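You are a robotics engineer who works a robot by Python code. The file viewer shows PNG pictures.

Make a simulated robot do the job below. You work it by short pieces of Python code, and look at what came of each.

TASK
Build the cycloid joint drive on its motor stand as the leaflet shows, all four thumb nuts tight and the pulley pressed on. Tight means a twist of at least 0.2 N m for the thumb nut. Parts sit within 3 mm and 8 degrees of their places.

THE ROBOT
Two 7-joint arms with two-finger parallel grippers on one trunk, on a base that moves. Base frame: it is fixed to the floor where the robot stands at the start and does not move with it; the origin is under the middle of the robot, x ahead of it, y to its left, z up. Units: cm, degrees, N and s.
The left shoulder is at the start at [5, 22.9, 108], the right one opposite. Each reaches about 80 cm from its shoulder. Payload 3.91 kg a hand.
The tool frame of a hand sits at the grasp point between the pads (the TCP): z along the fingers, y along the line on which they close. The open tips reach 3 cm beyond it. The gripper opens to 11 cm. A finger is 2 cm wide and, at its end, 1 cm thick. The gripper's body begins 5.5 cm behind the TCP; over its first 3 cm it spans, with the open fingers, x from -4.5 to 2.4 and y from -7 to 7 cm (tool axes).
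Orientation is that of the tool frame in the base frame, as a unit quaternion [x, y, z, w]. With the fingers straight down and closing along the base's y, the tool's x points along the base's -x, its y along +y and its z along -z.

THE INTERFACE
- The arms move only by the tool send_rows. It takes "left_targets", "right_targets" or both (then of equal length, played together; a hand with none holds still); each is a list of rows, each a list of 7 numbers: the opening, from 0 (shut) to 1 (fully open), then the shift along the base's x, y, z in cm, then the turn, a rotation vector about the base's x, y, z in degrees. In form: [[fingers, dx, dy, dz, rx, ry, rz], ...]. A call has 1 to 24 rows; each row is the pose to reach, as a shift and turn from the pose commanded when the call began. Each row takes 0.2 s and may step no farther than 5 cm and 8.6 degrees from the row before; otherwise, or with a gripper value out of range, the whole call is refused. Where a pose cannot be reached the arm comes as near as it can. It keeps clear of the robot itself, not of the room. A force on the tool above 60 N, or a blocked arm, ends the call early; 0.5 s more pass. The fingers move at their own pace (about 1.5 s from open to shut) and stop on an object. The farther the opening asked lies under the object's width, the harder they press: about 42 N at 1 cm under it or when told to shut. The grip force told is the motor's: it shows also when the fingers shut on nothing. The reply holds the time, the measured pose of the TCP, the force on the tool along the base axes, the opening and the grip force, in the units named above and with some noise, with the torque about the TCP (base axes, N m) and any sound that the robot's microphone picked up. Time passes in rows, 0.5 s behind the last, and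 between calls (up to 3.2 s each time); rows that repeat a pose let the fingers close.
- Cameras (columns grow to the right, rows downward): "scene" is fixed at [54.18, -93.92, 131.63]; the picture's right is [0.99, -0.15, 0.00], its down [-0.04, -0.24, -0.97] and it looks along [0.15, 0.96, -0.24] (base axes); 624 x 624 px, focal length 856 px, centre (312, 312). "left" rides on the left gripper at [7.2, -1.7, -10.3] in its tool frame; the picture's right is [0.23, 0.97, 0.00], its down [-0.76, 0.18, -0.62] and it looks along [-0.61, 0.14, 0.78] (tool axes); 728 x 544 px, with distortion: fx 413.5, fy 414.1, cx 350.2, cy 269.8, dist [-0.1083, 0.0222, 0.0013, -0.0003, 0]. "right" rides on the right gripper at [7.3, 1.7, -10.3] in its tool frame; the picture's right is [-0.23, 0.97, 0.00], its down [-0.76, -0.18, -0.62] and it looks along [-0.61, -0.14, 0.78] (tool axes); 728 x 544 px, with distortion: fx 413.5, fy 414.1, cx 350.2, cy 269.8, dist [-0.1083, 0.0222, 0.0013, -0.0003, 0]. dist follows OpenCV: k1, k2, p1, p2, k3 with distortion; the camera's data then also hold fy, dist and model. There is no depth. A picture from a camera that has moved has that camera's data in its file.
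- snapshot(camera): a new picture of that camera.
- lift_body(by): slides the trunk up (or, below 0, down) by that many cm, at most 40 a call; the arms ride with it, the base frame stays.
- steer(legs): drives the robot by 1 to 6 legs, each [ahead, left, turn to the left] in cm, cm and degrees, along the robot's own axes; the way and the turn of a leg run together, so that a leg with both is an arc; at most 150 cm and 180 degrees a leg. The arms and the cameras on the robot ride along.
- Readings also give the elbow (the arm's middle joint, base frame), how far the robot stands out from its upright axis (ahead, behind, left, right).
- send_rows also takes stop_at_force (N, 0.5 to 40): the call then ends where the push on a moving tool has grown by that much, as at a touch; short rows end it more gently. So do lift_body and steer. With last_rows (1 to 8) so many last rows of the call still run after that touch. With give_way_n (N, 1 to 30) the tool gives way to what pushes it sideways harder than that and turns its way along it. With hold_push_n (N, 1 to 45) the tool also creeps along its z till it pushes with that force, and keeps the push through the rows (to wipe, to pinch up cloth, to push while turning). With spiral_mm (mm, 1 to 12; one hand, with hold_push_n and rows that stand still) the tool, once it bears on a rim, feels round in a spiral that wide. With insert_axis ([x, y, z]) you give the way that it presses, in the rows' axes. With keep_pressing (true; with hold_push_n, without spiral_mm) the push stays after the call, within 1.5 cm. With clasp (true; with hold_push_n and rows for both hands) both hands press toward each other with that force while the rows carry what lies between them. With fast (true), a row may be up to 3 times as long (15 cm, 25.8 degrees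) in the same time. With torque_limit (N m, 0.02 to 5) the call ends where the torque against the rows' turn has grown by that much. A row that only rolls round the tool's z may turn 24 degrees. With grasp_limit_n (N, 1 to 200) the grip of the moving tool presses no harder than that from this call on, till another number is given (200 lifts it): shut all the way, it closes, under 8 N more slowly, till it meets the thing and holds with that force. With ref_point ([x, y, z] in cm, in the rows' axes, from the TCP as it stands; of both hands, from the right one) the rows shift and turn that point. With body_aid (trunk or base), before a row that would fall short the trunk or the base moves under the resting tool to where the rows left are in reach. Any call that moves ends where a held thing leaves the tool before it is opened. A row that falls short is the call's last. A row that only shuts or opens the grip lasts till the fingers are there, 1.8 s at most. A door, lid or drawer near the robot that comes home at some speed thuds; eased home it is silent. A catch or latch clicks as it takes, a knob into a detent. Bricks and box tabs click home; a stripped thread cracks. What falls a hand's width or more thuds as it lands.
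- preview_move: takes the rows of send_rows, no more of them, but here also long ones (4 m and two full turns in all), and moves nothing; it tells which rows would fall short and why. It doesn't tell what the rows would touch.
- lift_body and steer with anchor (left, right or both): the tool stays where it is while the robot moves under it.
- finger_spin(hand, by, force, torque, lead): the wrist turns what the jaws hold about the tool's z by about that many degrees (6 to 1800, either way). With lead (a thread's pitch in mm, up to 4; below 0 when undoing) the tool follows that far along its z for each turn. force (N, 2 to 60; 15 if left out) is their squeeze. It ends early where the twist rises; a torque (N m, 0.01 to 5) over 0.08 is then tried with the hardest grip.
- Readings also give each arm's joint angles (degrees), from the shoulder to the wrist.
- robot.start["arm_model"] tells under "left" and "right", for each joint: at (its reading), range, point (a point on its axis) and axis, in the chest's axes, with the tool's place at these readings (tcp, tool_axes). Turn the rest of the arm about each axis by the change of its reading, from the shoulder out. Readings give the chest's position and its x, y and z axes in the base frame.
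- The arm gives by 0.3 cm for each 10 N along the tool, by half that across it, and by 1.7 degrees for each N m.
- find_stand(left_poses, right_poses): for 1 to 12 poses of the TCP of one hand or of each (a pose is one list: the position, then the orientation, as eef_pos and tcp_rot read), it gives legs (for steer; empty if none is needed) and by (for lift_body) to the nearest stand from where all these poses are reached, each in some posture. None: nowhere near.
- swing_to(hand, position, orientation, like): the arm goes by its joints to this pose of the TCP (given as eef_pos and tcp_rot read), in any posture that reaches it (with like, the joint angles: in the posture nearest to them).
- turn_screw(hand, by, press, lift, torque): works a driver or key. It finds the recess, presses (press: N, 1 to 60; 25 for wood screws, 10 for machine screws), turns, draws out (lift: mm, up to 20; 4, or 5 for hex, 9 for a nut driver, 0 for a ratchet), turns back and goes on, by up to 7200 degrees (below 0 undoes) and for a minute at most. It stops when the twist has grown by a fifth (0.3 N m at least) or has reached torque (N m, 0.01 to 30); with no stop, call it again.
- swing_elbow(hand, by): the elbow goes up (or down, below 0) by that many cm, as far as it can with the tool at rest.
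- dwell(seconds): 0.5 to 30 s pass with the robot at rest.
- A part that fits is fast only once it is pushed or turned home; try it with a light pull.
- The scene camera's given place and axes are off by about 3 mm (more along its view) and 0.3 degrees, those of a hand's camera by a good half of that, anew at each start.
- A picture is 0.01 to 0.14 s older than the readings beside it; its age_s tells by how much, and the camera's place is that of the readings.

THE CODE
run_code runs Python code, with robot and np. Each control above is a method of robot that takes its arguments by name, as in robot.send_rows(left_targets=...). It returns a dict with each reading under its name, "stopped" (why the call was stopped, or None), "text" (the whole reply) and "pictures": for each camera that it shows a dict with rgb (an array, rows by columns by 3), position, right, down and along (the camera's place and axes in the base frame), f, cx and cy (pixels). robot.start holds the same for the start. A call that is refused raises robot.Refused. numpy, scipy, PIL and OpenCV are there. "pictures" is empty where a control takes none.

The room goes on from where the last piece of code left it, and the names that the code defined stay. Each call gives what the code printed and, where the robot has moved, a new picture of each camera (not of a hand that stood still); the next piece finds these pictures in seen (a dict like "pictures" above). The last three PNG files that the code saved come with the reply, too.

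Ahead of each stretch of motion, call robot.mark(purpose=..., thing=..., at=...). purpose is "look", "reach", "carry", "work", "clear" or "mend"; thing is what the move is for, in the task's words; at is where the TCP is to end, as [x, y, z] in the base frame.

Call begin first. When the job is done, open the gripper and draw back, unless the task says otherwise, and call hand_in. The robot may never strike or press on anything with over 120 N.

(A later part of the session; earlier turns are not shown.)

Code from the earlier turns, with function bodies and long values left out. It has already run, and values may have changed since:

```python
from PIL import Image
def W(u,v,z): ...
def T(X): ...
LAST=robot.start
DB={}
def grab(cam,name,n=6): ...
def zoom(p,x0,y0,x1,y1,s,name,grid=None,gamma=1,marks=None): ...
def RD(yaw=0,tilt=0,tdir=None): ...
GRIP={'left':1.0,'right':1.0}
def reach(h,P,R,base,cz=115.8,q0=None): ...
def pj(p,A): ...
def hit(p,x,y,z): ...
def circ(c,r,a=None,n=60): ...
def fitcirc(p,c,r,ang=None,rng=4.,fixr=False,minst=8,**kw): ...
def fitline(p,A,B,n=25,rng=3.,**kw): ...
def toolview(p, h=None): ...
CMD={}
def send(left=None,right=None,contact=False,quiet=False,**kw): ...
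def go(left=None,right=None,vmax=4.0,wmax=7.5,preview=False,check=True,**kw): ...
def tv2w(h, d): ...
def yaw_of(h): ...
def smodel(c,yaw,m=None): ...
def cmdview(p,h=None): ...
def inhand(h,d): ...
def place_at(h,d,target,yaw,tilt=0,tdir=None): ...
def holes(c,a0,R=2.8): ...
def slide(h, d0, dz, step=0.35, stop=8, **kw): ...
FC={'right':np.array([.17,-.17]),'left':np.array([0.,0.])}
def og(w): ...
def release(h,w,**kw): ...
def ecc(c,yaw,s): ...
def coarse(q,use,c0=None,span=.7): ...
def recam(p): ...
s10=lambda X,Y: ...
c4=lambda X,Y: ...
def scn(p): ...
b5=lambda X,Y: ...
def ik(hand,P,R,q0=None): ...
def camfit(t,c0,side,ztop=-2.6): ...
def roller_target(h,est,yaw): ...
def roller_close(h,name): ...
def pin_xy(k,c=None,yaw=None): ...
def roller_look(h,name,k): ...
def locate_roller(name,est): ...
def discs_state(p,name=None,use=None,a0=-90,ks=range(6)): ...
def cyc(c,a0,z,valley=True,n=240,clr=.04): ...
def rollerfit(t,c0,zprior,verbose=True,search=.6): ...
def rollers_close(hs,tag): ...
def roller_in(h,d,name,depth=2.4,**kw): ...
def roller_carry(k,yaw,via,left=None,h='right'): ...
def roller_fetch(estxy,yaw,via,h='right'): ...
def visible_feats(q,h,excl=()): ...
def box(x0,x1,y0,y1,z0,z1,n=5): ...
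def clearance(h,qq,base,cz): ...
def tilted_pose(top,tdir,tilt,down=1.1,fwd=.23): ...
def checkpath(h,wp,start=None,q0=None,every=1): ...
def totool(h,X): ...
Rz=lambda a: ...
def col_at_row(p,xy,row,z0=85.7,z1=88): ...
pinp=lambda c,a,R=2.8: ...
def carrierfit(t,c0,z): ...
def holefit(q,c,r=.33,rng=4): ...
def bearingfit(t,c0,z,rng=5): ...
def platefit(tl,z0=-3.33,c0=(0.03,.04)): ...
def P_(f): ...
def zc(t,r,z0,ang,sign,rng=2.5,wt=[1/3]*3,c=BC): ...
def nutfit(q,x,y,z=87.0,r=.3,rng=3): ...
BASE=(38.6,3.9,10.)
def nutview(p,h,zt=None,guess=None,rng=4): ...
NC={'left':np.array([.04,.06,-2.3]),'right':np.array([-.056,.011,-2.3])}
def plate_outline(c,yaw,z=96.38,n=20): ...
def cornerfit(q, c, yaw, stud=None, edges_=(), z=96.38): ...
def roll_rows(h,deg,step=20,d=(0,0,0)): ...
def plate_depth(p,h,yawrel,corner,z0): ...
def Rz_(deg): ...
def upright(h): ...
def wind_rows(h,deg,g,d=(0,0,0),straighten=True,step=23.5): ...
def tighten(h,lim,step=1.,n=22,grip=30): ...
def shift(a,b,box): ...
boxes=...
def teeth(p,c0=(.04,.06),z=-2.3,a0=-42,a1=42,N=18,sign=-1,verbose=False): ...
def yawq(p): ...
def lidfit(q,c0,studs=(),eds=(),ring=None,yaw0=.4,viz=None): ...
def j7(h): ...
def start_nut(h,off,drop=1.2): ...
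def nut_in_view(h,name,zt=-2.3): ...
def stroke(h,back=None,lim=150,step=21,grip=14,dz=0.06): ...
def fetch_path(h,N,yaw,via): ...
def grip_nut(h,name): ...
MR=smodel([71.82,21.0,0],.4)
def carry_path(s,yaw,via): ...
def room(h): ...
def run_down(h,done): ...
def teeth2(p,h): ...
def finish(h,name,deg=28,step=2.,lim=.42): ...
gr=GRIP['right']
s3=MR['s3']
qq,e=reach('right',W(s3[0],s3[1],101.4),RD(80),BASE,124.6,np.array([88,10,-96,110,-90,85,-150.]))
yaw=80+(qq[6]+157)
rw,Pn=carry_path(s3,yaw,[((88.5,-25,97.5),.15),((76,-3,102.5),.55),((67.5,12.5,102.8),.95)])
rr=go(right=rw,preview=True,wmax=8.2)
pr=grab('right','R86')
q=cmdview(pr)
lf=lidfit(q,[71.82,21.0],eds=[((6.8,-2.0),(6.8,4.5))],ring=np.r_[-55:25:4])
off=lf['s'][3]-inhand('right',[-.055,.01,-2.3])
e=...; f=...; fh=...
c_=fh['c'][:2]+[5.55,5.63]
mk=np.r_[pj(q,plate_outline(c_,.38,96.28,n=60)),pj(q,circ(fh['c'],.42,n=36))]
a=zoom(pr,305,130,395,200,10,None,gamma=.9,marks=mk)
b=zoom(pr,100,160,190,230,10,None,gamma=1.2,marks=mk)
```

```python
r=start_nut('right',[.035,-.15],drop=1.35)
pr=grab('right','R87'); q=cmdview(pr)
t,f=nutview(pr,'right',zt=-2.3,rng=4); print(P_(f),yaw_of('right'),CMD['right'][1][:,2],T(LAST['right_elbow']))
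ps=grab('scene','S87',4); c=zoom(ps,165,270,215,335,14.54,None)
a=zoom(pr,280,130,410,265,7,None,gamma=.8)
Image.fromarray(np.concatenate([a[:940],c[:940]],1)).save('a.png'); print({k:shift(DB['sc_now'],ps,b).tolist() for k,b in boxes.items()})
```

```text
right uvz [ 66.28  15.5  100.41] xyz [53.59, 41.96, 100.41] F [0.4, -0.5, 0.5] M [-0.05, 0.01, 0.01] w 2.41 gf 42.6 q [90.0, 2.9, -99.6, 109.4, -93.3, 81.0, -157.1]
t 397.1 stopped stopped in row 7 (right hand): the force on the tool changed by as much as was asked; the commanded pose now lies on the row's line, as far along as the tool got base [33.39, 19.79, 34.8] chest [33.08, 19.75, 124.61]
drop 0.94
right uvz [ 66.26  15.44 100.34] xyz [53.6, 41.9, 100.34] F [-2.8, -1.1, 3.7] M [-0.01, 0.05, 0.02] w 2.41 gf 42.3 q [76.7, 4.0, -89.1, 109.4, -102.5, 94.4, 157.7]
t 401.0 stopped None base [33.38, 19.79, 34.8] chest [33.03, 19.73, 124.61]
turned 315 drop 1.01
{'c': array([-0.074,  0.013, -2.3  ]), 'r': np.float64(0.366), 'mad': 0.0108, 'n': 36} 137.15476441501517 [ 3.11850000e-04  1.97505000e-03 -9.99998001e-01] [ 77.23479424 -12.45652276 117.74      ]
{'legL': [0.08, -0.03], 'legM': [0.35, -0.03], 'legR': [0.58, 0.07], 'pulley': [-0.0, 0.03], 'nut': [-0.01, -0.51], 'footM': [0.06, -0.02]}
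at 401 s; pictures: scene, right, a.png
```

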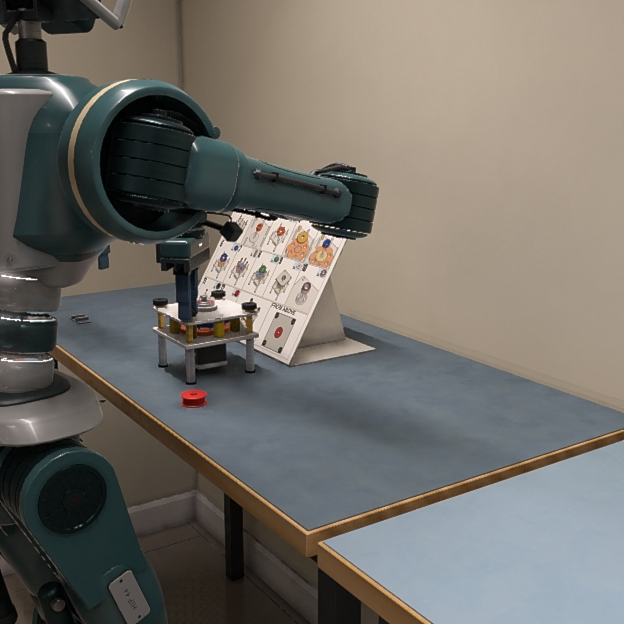

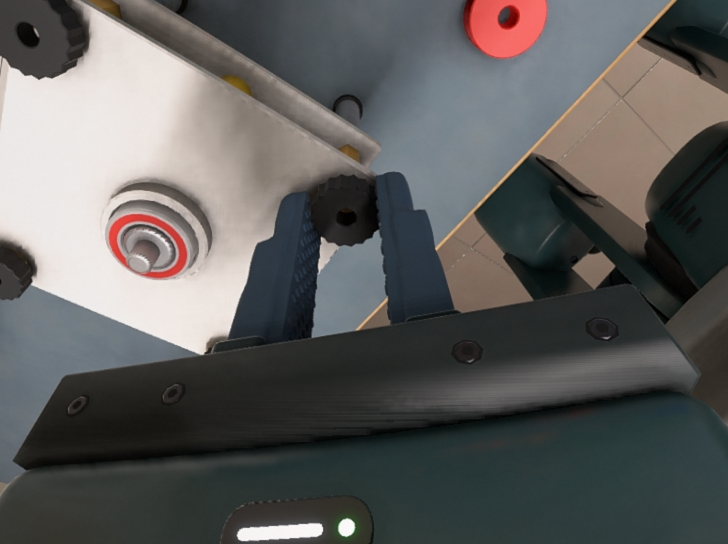

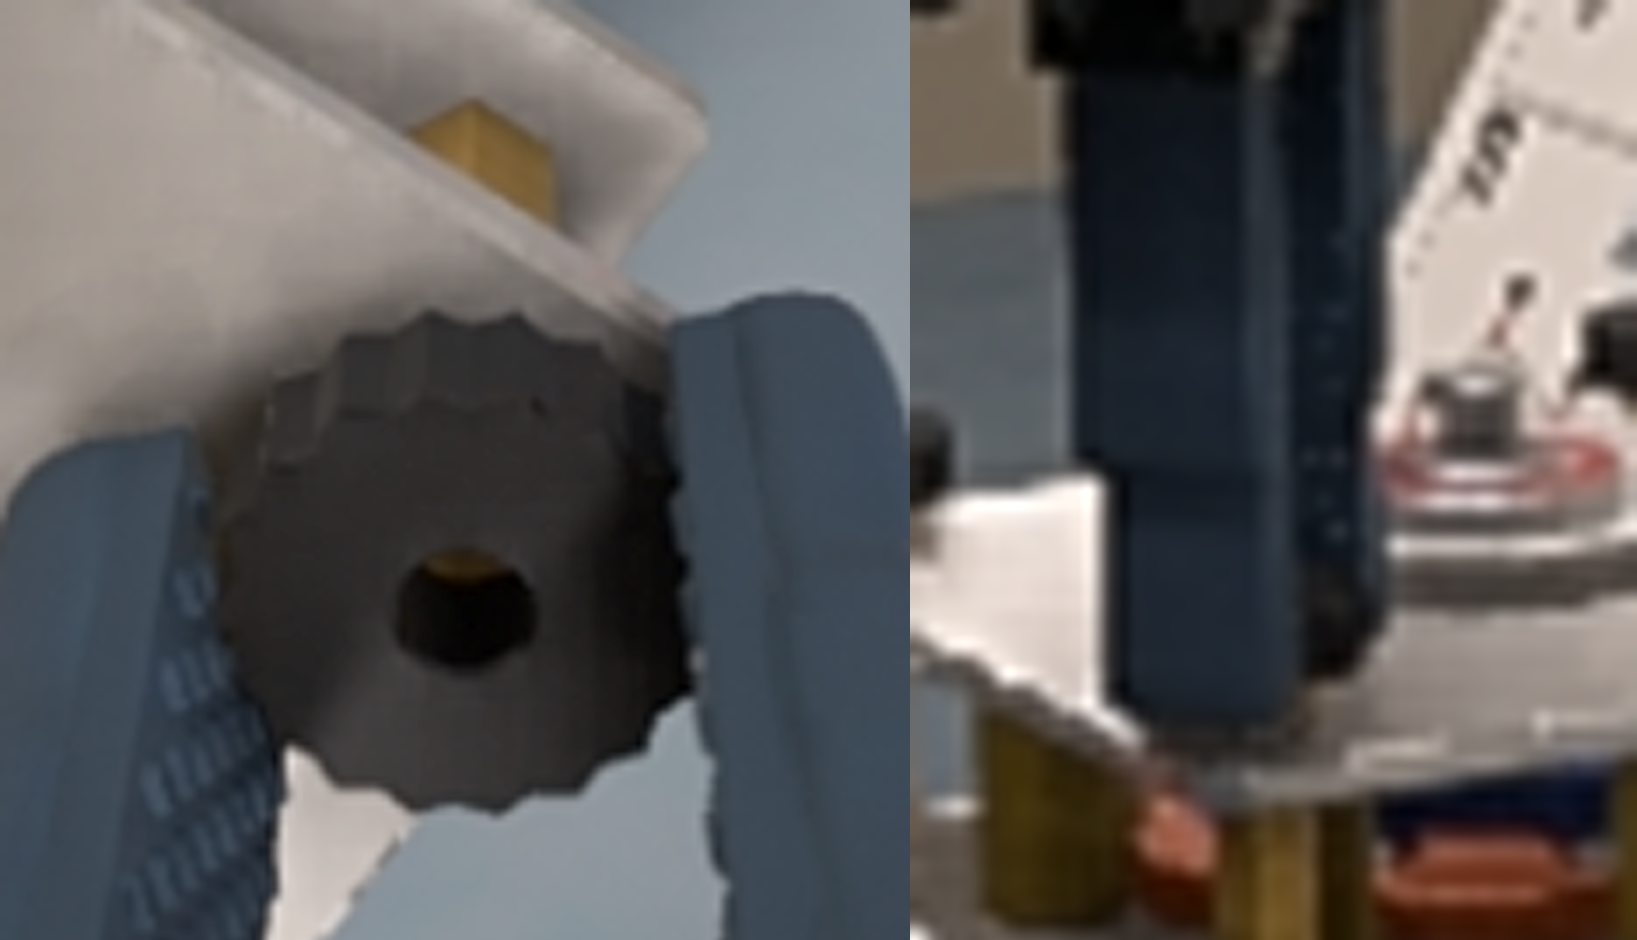

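```python
def run_down(h,done):
    for i in range(5):
        last=done>1050
        r=stroke(h,back=275 if last else None,step=16 if last else 22,dz=.1 if i==0 else .03)
        done+=305
        if r['stopped'] or last: break
    return r
r=run_down('right',315)
pr=grab('right','R88')
ps=grab('scene','S88',4); c=zoom(ps,165,270,215,335,14.54,None)
a=zoom(pr,280,130,410,265,7,None,gamma=.8)
Image.fromarray(np.concatenate([a[:940],c[:940]],1)).save('a.png'); print({k:shift(DB['sc_now'],ps,b).tolist() for k,b in boxes.items()})
```

```text
t 404.8 stopped None base [33.39, 19.79, 34.8] chest [33.08, 19.74, 124.61]
 nut [-0.045 -0.028 -2.3  ] 0.371 0.0089 j7 -148.1 z 100.31 elbow [ 78. -12. 124.]
t 406.0 stopped None base [33.39, 19.79, 34.8] chest [33.08, 19.77, 124.61]
right uvz [ 66.17  15.4  100.33] xyz [53.53, 41.83, 100.33] F [-0.9, -2.7, 0.3] M [0.09, -0.03, 0.04] w 2.52 gf 11.9 q [76.3, 3.9, -88.9, 109.2, -102.7, 94.6, 156.3]
t 409.5 stopped None base [33.39, 19.79, 34.8] chest [33.07, 19.72, 124.61]
 turned 304
t 413.4 stopped None base [33.39, 19.79, 34.8] chest [33.09, 19.74, 124.61]
 nut [-0.055 -0.015 -2.3  ] 0.366 0.0074 j7 -148.1 z 100.37 elbow [ 78. -12. 124.]
t 414.6 stopped None base [33.39, 19.79, 34.8] chest [33.08, 19.75, 124.61]
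right uvz [ 66.1   15.52 100.21] xyz [53.42, 41.91, 100.21] F [-0.4, -2.4, 0.8] M [-0.12, 0.07, 0.03] w 2.53 gf 11.2 q [76.1, 3.9, -88.9, 109.3, -103.0, 94.8, 156.4]
t 418.2 stopped None base [33.39, 19.79, 34.8] chest [33.08, 19.74, 124.6]
 turned 304
t 422.0 stopped None base [33.39, 19.79, 34.8] chest [33.08, 19.75, 124.61]
 nut [-0.106 -0.048 -2.3  ] 0.362 0.008 j7 -148.3 z 100.28 elbow [ 78. -12. 124.]
t 423.2 stopped None base [33.39, 19.79, 34.8] chest [33.08, 19.75, 124.61]
right uvz [ 66.4   15.41 100.12] xyz [53.74, 41.94, 100.12] F [3.8, -3.4, 0.0] M [0.06, -0.09, 0.04] w 2.36 gf 11.7 q [75.6, 3.7, -88.5, 109.1, -103.6, 95.9, 156.1]
t 426.8 stopped None base [33.39, 19.79, 34.8] chest [33.12, 19.7, 124.61]
 turned 304
t 430.7 stopped None base [33.39, 19.79, 34.8] chest [33.07, 19.75, 124.61]
 nut [-0.138 -0.032 -2.3  ] 0.358 0.0075 j7 -116.9 z 100.09 elbow [ 78. -12. 123.]
t 432.0 stopped None base [33.39, 19.79, 34.8] chest [33.08, 19.75, 124.61]
right uvz [ 66.27  15.37 100.1 ] xyz [53.64, 41.84, 100.1] F [-0.7, -0.2, -0.8] M [0.0, 0.04, -0.06] w 2.37 gf 12.0 q [78.2, 4.0, -90.8, 109.5, -101.8, 92.6, 103.4]
t 435.7 stopped stopped in row 16 (right hand): the torque grew by the amount asked; the commanded pose is now the measured one base [33.39, 19.8, 34.8] chest [33.08, 19.76, 124.61]
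 turned 220
{'legL': [0.11, 0.01], 'legM': [0.4, 0.04], 'legR': [0.46, 0.05], 'pulley': [-0.0, 0.03], 'nut': [0.0, 0.45], 'footM': [0.24, -0.0]}
at 436 s; pictures: scene, right, a.png
```

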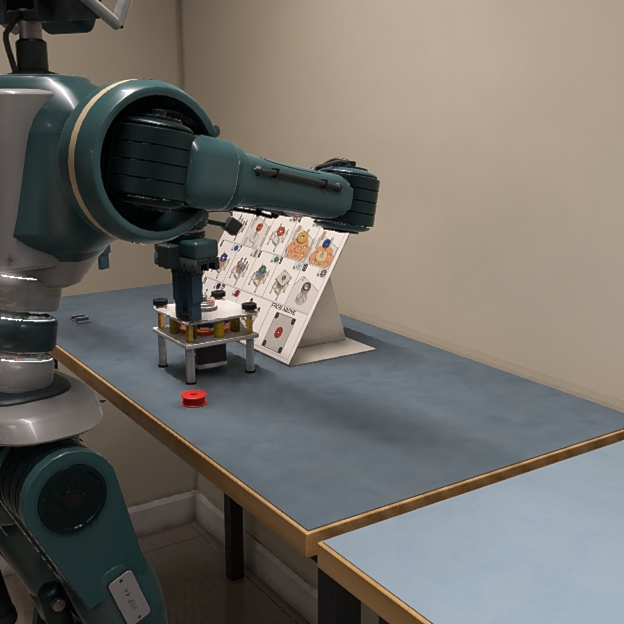

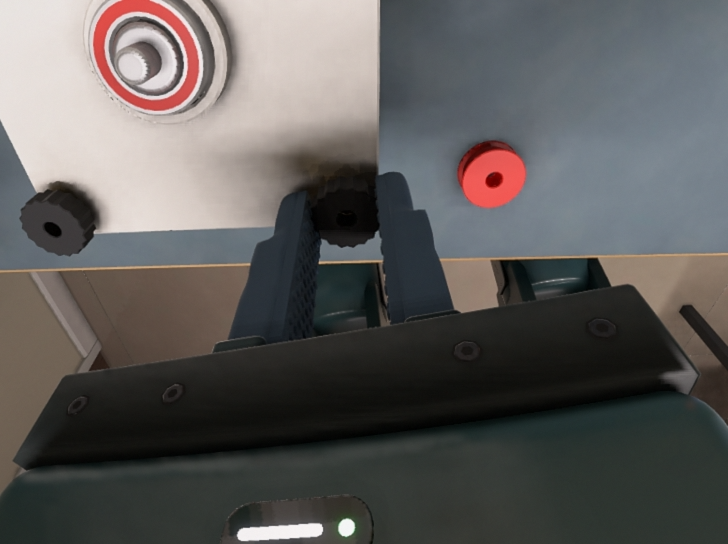

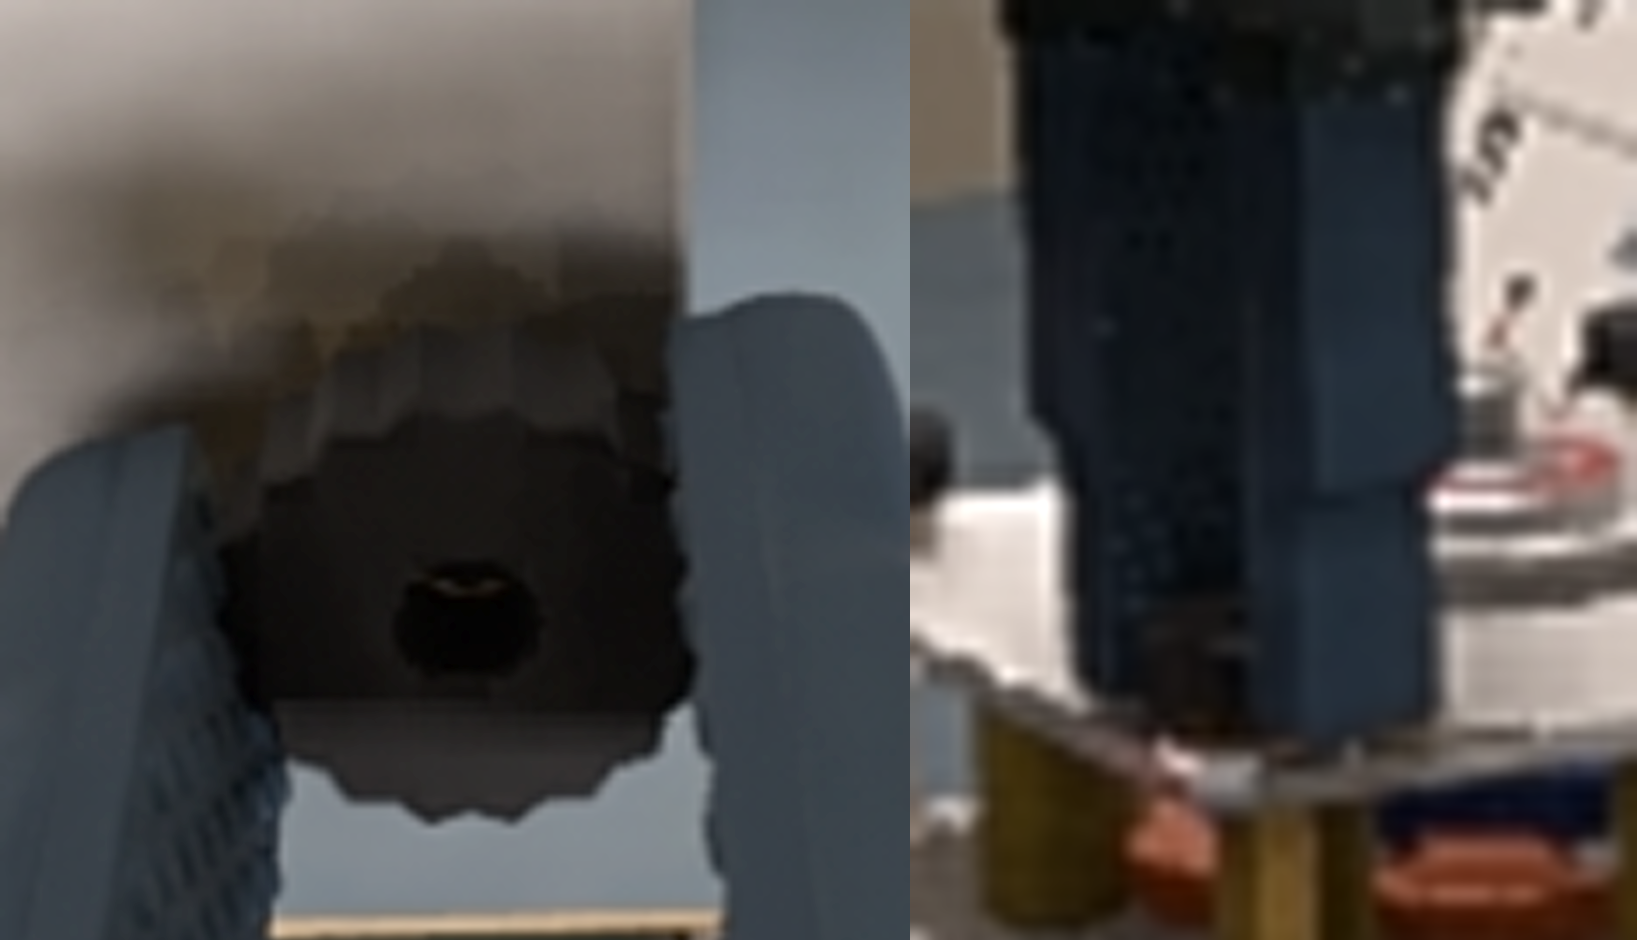

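```python
r=finish('right','F4',lim=.46)
Rw=[1,-.5,-.5]
def pulleyfit(q,c,z,rng=4,ro=1.9,ang=None):
    fo=fitcirc(q,[c[0],c[1],z],ro,rng=rng,wt=[1,0,0],sign=1,ang=ang,minst=4); fi=fitcirc(q,fo['c'],.55,rng=3,ang=np.arange(0,360,10),wt=[1,0,0],sign=-1,minst=3); return fo,fi
for n,(x,y) in dict(R88=(493.5,180),R87=(508,17),R79=(668,35),R80=(204.5,296.5)).items():
    qq=recam(DB[n])
    for z in (87.3,):
        fi=fitcirc(qq,hit(qq,x,y,z),.55,rng=3,ang=np.arange(0,360,10),wt=[1,0,0],sign=-1,minst=3)
        fo=fitcirc(qq,fi['c'],1.9,rng=4,wt=[1,-.5,-.5],sign=1,minst=4)
        print(n,z,P_(fi),P_(fo),T(qq['position']).round(1))
Image.fromarray(np.concatenate([zoom(DB['R88'],450,130,535,215,9,None),zoom(DB['R79'],615,0,715,85,9,None)],1)).save('b.png')
```

```text
right uvz [ 66.27  15.38 100.09] xyz [53.63, 41.85, 100.09] F [0.5, 0.7, 0.1] M [-0.17, -0.07, 0.4] w 2.32 gf 39.9 q [76.4, 4.0, -89.3, 109.3, -103.0, 94.5, 129.9]
t 441.1 stopped None base [33.39, 19.79, 34.8] chest [33.08, 19.76, 124.61]
hand turned 26.9 slip (mod 20) 0.1 Mz 0.4
R88 87.3 {'c': array([62.587,  6.416, 87.3  ]), 'r': np.float64(0.532), 'mad': 0.0035, 'n': 36} {'c': array([62.602,  6.427, 87.3  ]), 'r': np.float64(1.991), 'mad': 0.0043, 'n': 72} [ 73.9  15.  110.4]
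R87 87.3 {'c': array([62.586,  6.383, 87.3  ]), 'r': np.float64(0.541), 'mad': 0.0084, 'n': 36} {'c': array([62.604,  6.398, 87.3  ]), 'r': np.float64(1.995), 'mad': 0.0027, 'n': 50} [ 70.4   8.9 110.6]
R79 87.3 {'c': array([62.62 ,  6.535, 87.3  ]), 'r': np.float64(0.526), 'mad': 0.0031, 'n': 36} {'c': array([62.636,  6.527, 87.3  ]), 'r': np.float64(2.0), 'mad': 0.0038, 'n': 59} [ 79.2   8.  110.2]
R80 87.3 {'c': array([62.495,  6.44 , 87.3  ]), 'r': np.float64(0.53), 'mad': 0.0075, 'n': 36} {'c': array([62.52 ,  6.471, 87.3  ]), 'r': np.float64(1.995), 'mad': 0.0085, 'n': 72} [ 80.2  22.8 110.2]
at 441 s; pictures: scene, right, a.png, b.png
```

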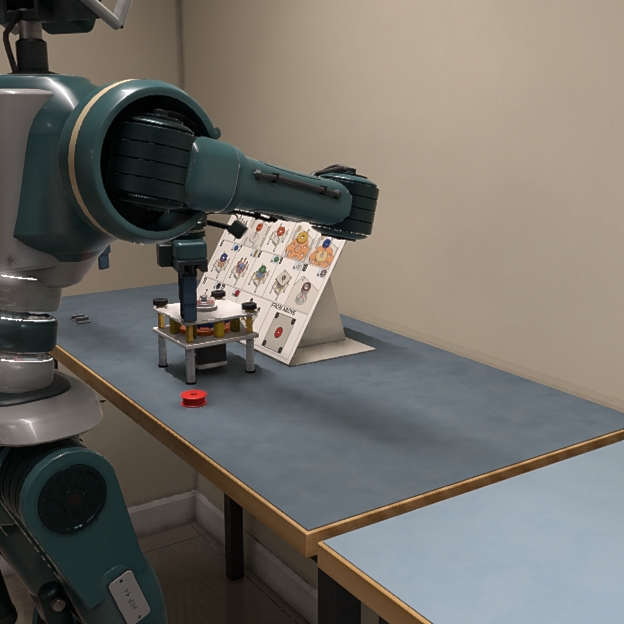

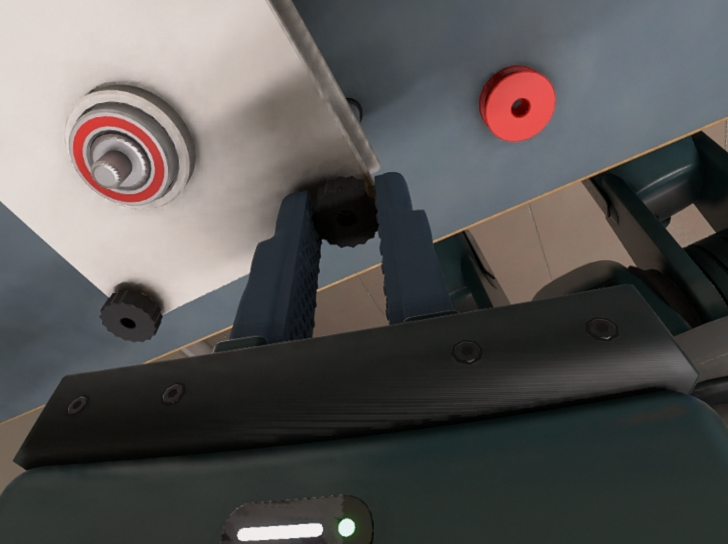

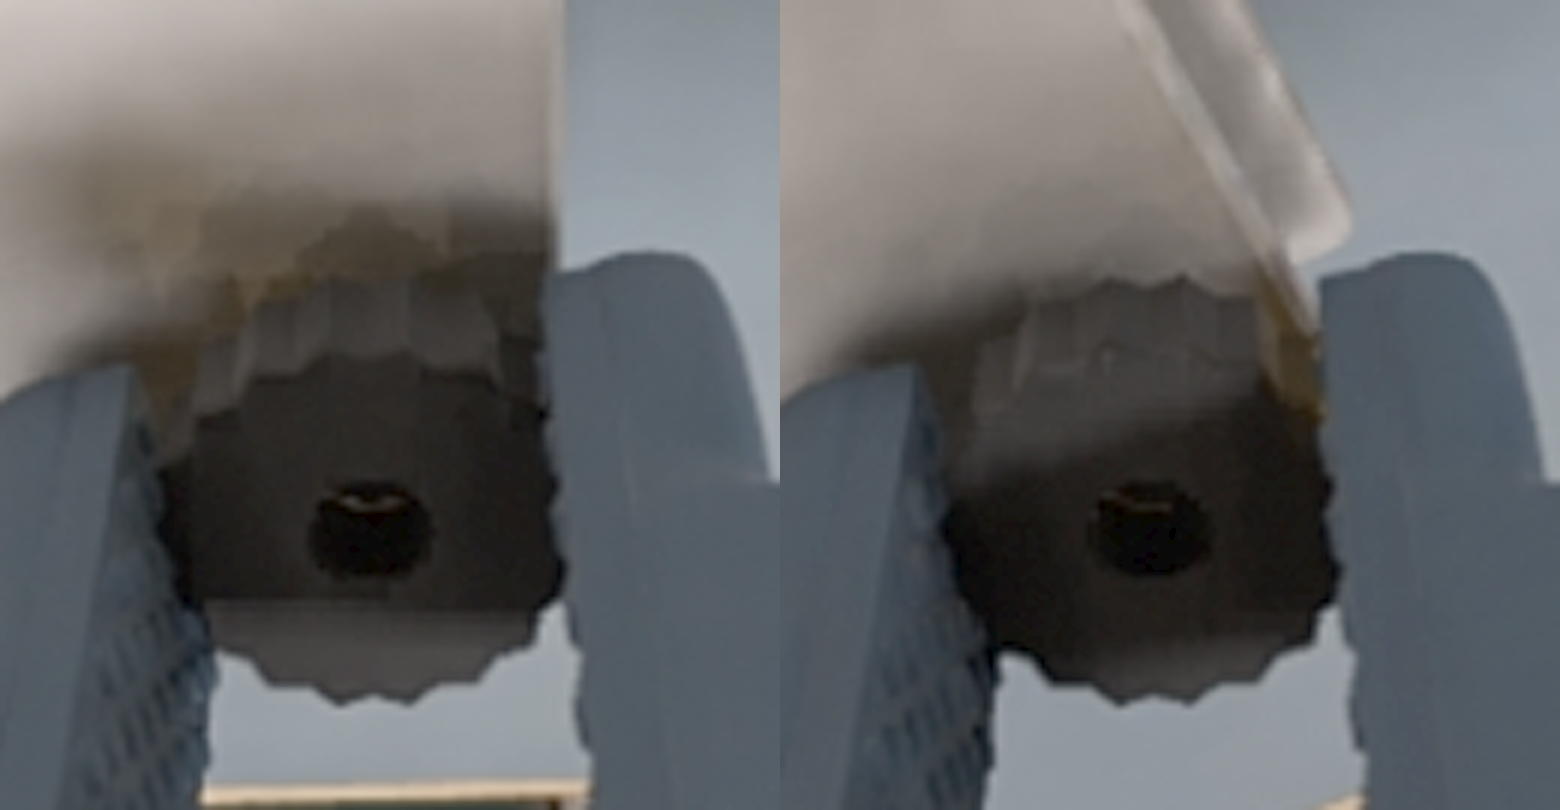

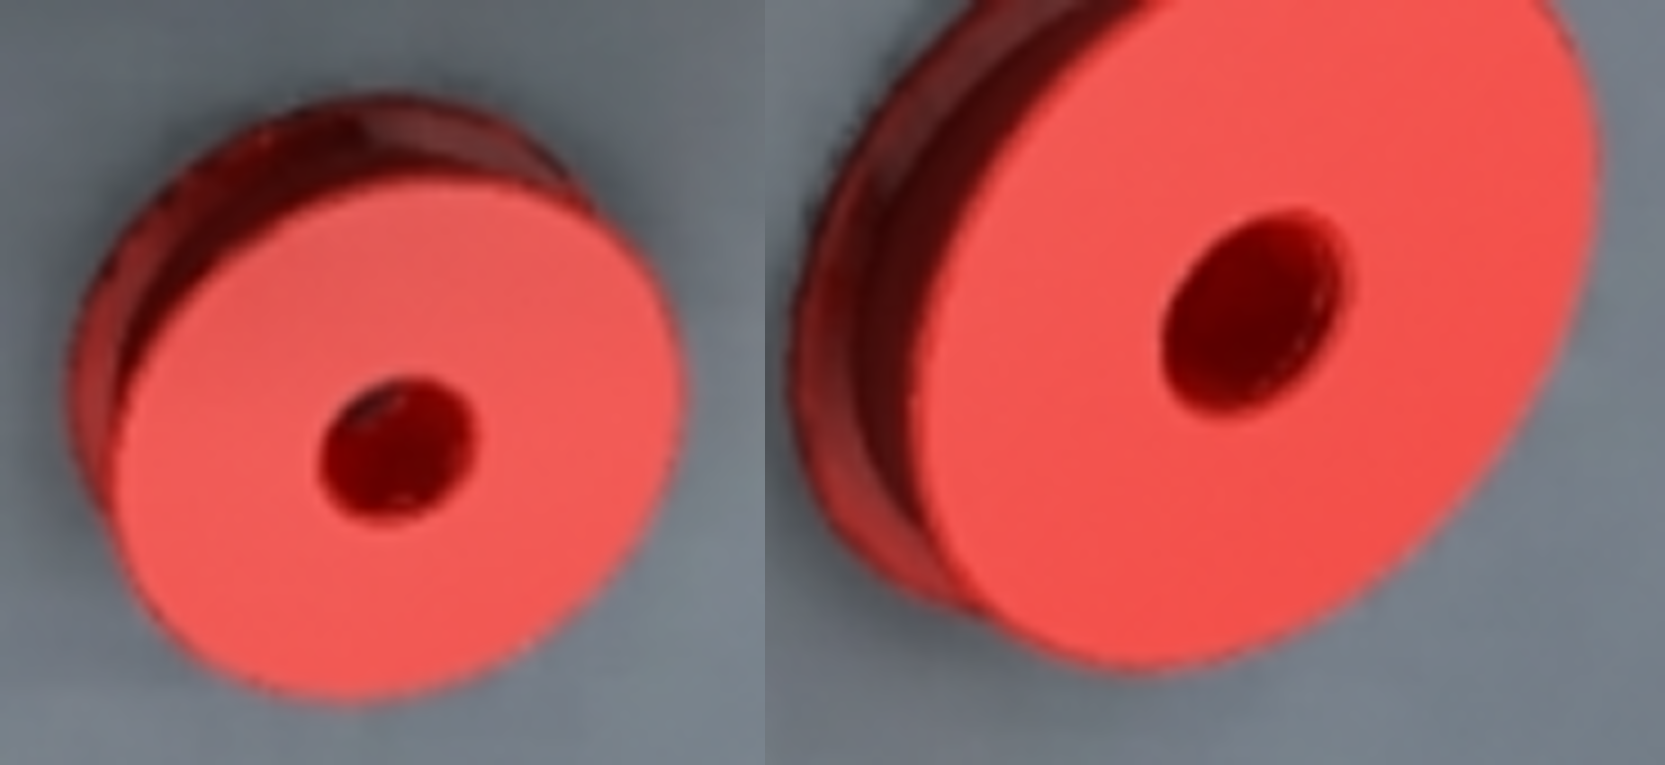

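```python
PU=np.array([62.6,6.43]); PR=T(CMD['right'][0]); y0=yaw_of('right'); print(y0)
Pp,Rp=place_at('right',[*FC['right'][:2],0],[*PU,91.3],210)
rw=[(W(PR[0],PR[1],102.4),RD(y0),og(4.6)),(W(65,11,102.6),RD(y0+18),og(5.4)),(W(62.8,6.6,98.5),RD(208),og(5.8)),(Pp+[0,0,2],Rp,og(5.8)),(Pp,Rp,og(5.8))]
rr=go(right=rw,preview=True,vmax=3); assert 'every row is in reach' in rr['text']
robot.mark(purpose='clear',thing='thumb nut',at=[float(x) for x in CMD['right'][0]])
release('right',4.2)
robot.mark(purpose='reach',thing='pulley',at=[float(x) for x in W(*PU,89.15)])
r=go(right=rw,vmax=3)
p=grab('right','R89'); t=toolview(p); z=87.3-T(CMD['right'][0])[2]
fi=fitcirc(t,[-.05,0,z],.53,rng=7,ang=np.arange(0,360,10),wt=[1,0,0],sign=-1,minst=3)
fo=fitcirc(t,fi['c'],2.0,rng=4,wt=[1,0,0],sign=1,minst=4); print(P_(fi),P_(fo),T(CMD['right'][0]))
zoom(p,270,110,430,260,6,'a.png',marks=np.r_[fi['e'],fo['e'],pj(t,circ(fo['c']-[0,0,1.6],2.0,np.arange(110,251,5)))])
```

```text
163.82486119656483
11 rows; every row is in reach
t 441.8 stopped None base [33.39, 19.79, 34.8] chest [33.08, 19.75, 124.61]
right uvz [62.49  6.39 91.28] xyz [53.99, 32.11, 91.28] F [0.1, -0.9, 0.4] M [0.02, -0.01, 0.02] w 5.82 gf 0.1 q [69.2, 17.7, -103.6, 125.0, -117.8, 85.9, 90.8]
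t 444.4 stopped None base [33.39, 19.79, 34.8] chest [33.07, 19.76, 124.61]
{'c': array([-0.082,  0.012, -3.992]), 'r': np.float64(0.564), 'mad': 0.0081, 'n': 35} {'c': array([-0.146,  0.027, -3.992]), 'r': np.float64(1.965), 'mad': 0.011, 'n': 72} [62.52650771  6.40530885 91.29173149]
at 444 s; pictures: scene, right, a.png
```

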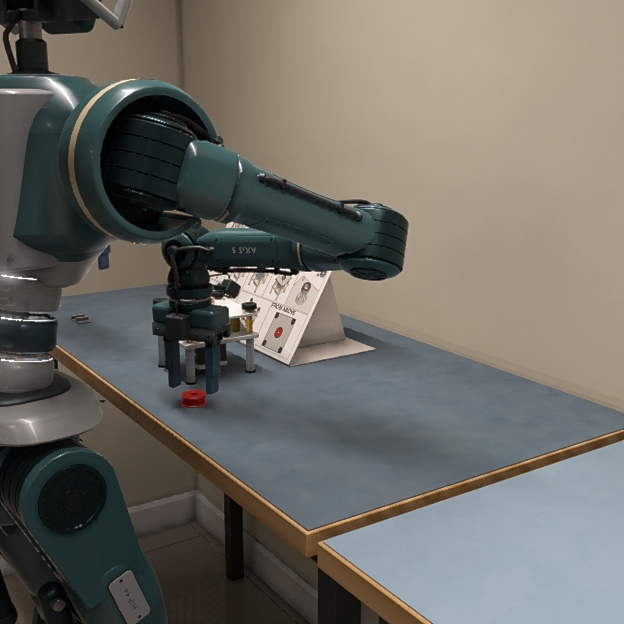

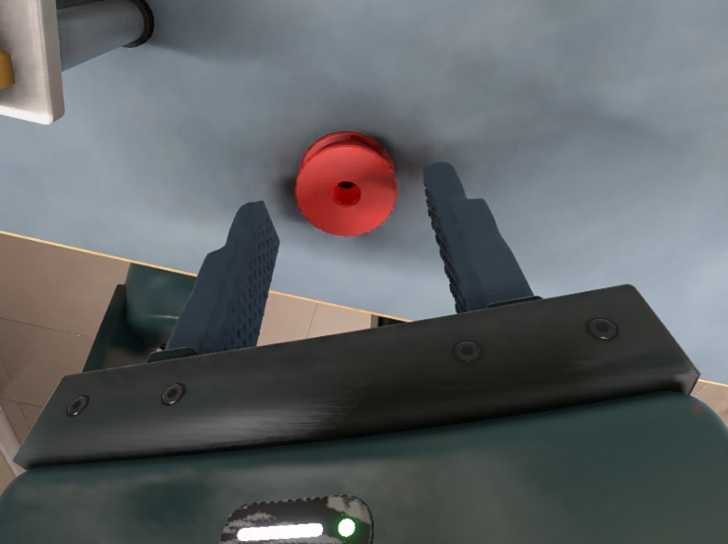

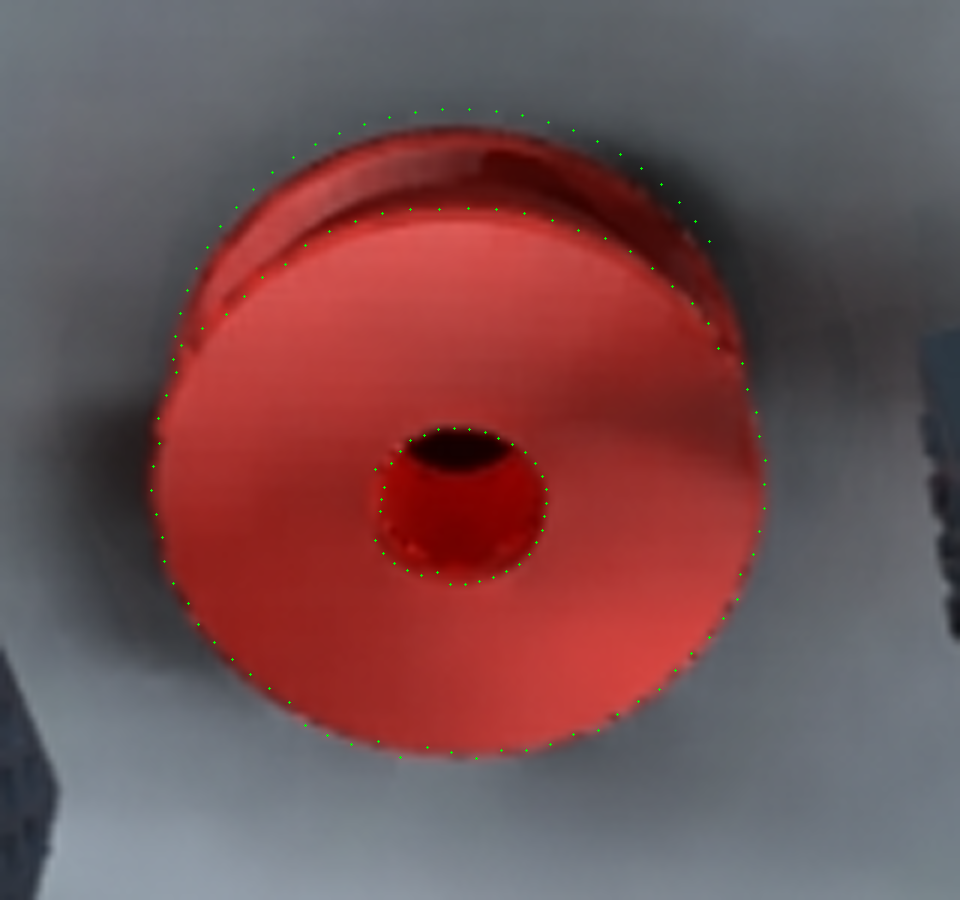

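```python
d=tv2w('right',[.03,.01,-2.17])
r=send(right=[[og(5.5),*(d*.4),0,0,0],[og(5.2),*(d*.75),0,0,0],[og(5.0),*(d*.92),0,0,0],[og(4.9),*d,0,0,0]],stop_at_force=3,contact=True)
r=send(right=[[og(2.6),0,0,0,0,0,0]],grasp_limit_n=200,contact=True)
p=grab('right','R90'); t=toolview(p); z=-1.92
def pulleyview(t,z,c=(-.05,0),viz='a.png'):
    fi=fitcirc(t,[*c,z],.55,rng=6,ang=np.arange(0,360,10),wt=[1,0,0],sign=-1,minst=3)
    fo=fitcirc(t,fi['c'],2.0,rng=4,wt=[1,-.5,-.5],sign=1,minst=4,ang=np.r_[-55:56:4]); fn=fitcirc(t,fi['c'],2.0,rng=3,wt=[1,0,0],sign=1,minst=3,ang=np.r_[125:236:4],fixr=True)
    print('bore',P_(fi),'far',P_(fo),'near',P_(fn))
    zoom(t,270,130,430,280,6,viz,marks=np.r_[fi['e'],fo['e'],fn['e'],pj(t,circ(fi['c']-[0,0,1.5],2.0,np.arange(110,251,5)))]); return fi,fo,fn
pulleyview(t,z)
ps=grab('scene','S90',4); zoom(ps,160,370,230,420,14,'b.png')
```

```text
right uvz [62.45  6.4  89.13] xyz [53.95, 32.1, 89.13] F [-0.2, -0.2, -0.2] M [0.02, 0.01, 0.0] w 4.91 gf 0.1 q [67.1, 17.6, -105.8, 122.4, -120.9, 83.9, 89.8]
t 445.7 stopped None base [33.39, 19.79, 34.8] chest [33.08, 19.75, 124.61]
right uvz [62.32  6.44 89.12] xyz [53.82, 32.08, 89.12] F [-0.1, 0.6, 0.7] M [-0.01, 0.01, -0.01] w 3.87 gf 42.0 q [67.0, 17.4, -105.8, 122.4, -120.9, 84.0, 89.9]
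t 446.3 stopped None base [33.39, 19.79, 34.8] chest [33.08, 19.75, 124.61]
bore {'c': array([-0.089,  0.045, -1.92 ]), 'r': np.float64(0.426), 'mad': 0.0182, 'n': 30} far {'c': array([ 0.053,  0.022, -1.92 ]), 'r': np.float64(1.964), 'mad': 0.0047, 'n': 28} near {'c': array([ 0.02 ,  0.032, -1.92 ]), 'r': 2.0, 'mad': 0.0104, 'n': 28}
at 446 s; pictures: scene, right, a.png, b.png
```

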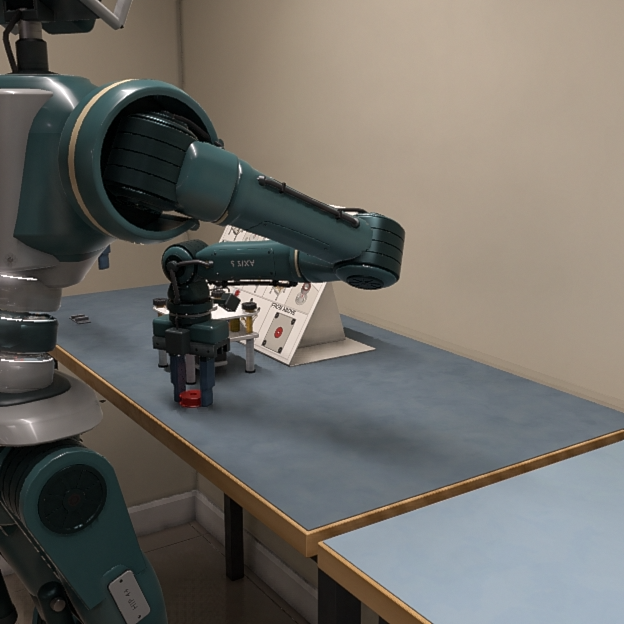

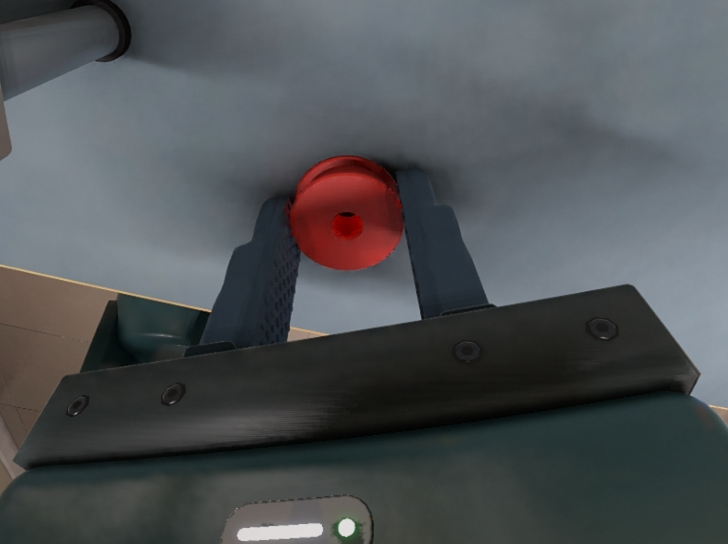

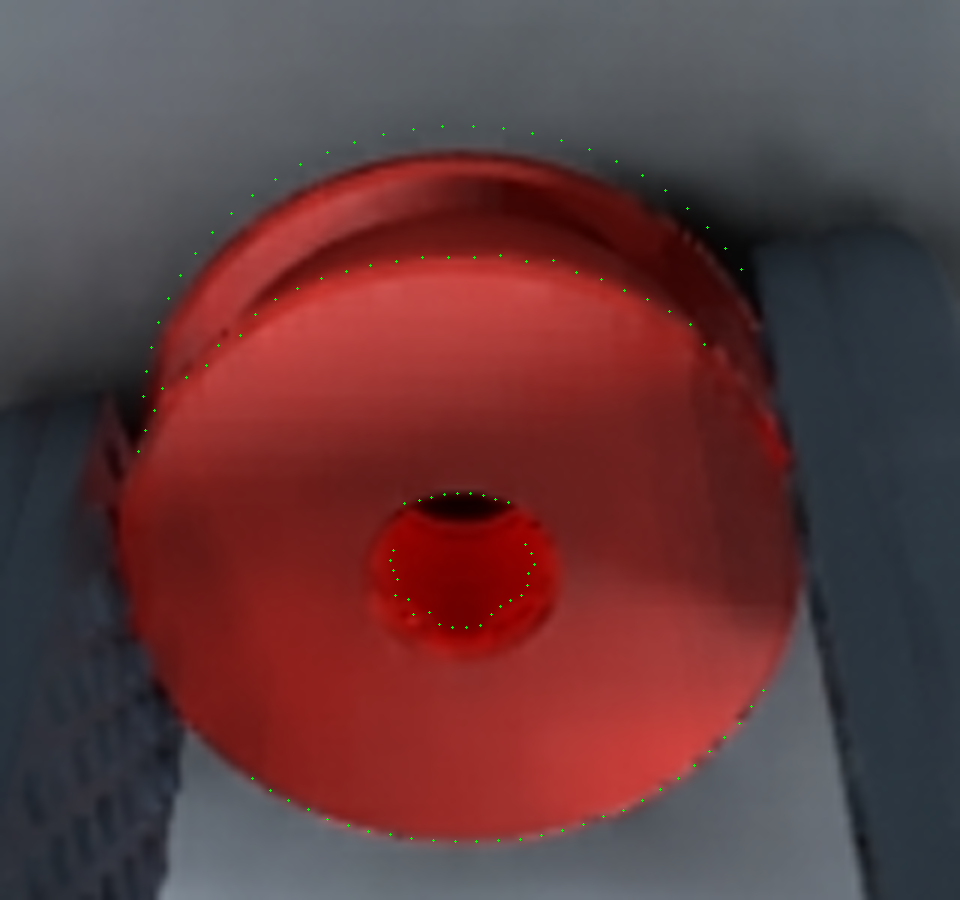

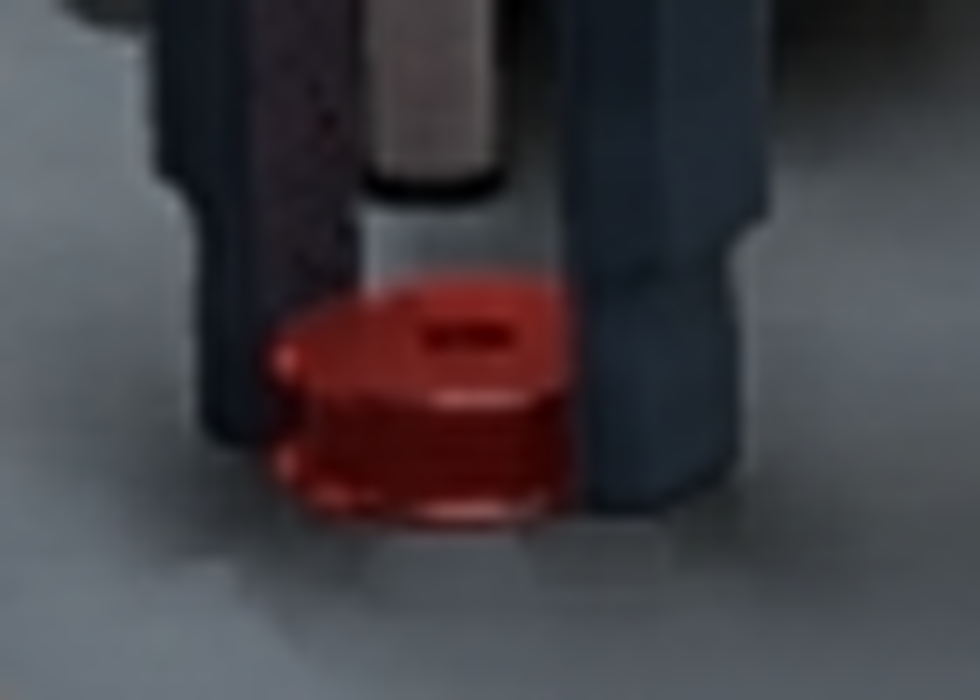

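```python
def pulleyview(t,z,c=(0.02,0.02),viz=None):
    fi=fitcirc(t,[*c,z],.56,rng=4,ang=np.arange(0,360,10),wt=[0,1,.5],sign=-1,minst=2)
    fo=fitcirc(t,fi['c'],1.97,rng=4,wt=[1,-.5,-.5],sign=1,minst=4,ang=np.r_[-55:56:4],fixr=True)
    print('bore',P_(fi),'far',P_(fo))
    if viz: zoom(t,270,130,430,280,6,viz,marks=np.r_[fi['e'],fo['e']])
    return fi,fo
fi,fo=pulleyview(t,-1.92); UC=np.array([*(fi['c'][:2]+fo['c'][:2])/2,-1.92]); print(UC)
gr=GRIP['right']; PR=T(CMD['right'][0]); CR=np.array([71.85,21.0])
Pu,Ru=place_at('right',UC,[*CR,100.6],210)
rw=[(W(PR[0],PR[1],92),RD(210),gr),(W(63.2,7.3,99.5),RD(210),gr),(W(66.5,12.5,103.2),RD(210),gr),(Pu+W(-.5,-.8,.6),Ru,gr),(Pu,Ru,gr)]
robot.mark(purpose='carry',thing='pulley',at=[float(x) for x in Pu+[0,0,-1.4]])
r=go(right=rw,vmax=3)
p=grab('right','R91'); t=toolview(p); q=cmdview(p); fi,fo=pulleyview(t,-1.92)
print(T(CMD['right'][0]),inhand('right',UC))
MR=smodel([*CR,0],.4)
zoom(p,60,0,668,380,2.1,'a.png',marks=np.r_[pj(q,plate_outline(CR,.4)),pj(q,[MR['s%d'%i]+[0,0,.64] for i in range(4)]),pj(q,circ([*CR,97.0],2.2,n=36))])
```

```text
bore {'c': array([ 0.015,  0.029, -1.92 ]), 'r': np.float64(0.536), 'mad': 0.0201, 'n': 36} far {'c': array([ 0.046,  0.022, -1.92 ]), 'r': 1.97, 'mad': 0.0052, 'n': 28}
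[ 0.0305  0.0255 -1.92  ]
right uvz [ 71.83  21.04 102.47] xyz [56.29, 49.33, 102.47] F [-0.4, 0.2, 0.0] M [-0.01, 0.0, -0.01] w 3.87 gf 41.6 q [81.8, -3.3, -87.9, 90.1, -98.4, 92.6, 73.1]
t 448.9 stopped None base [33.39, 19.79, 34.8] chest [33.1, 19.77, 124.83]
bore {'c': array([ 0.019,  0.033, -1.92 ]), 'r': np.float64(0.554), 'mad': 0.0216, 'n': 31} far {'c': array([ 0.023,  0.024, -1.92 ]), 'r': 1.97, 'mad': 0.0027, 'n': 28}
[ 71.8474074   21.04047334 102.49770628] [ 71.83715453  21.0032946  100.57768203]
at 449 s; pictures: scene, right, a.png
```

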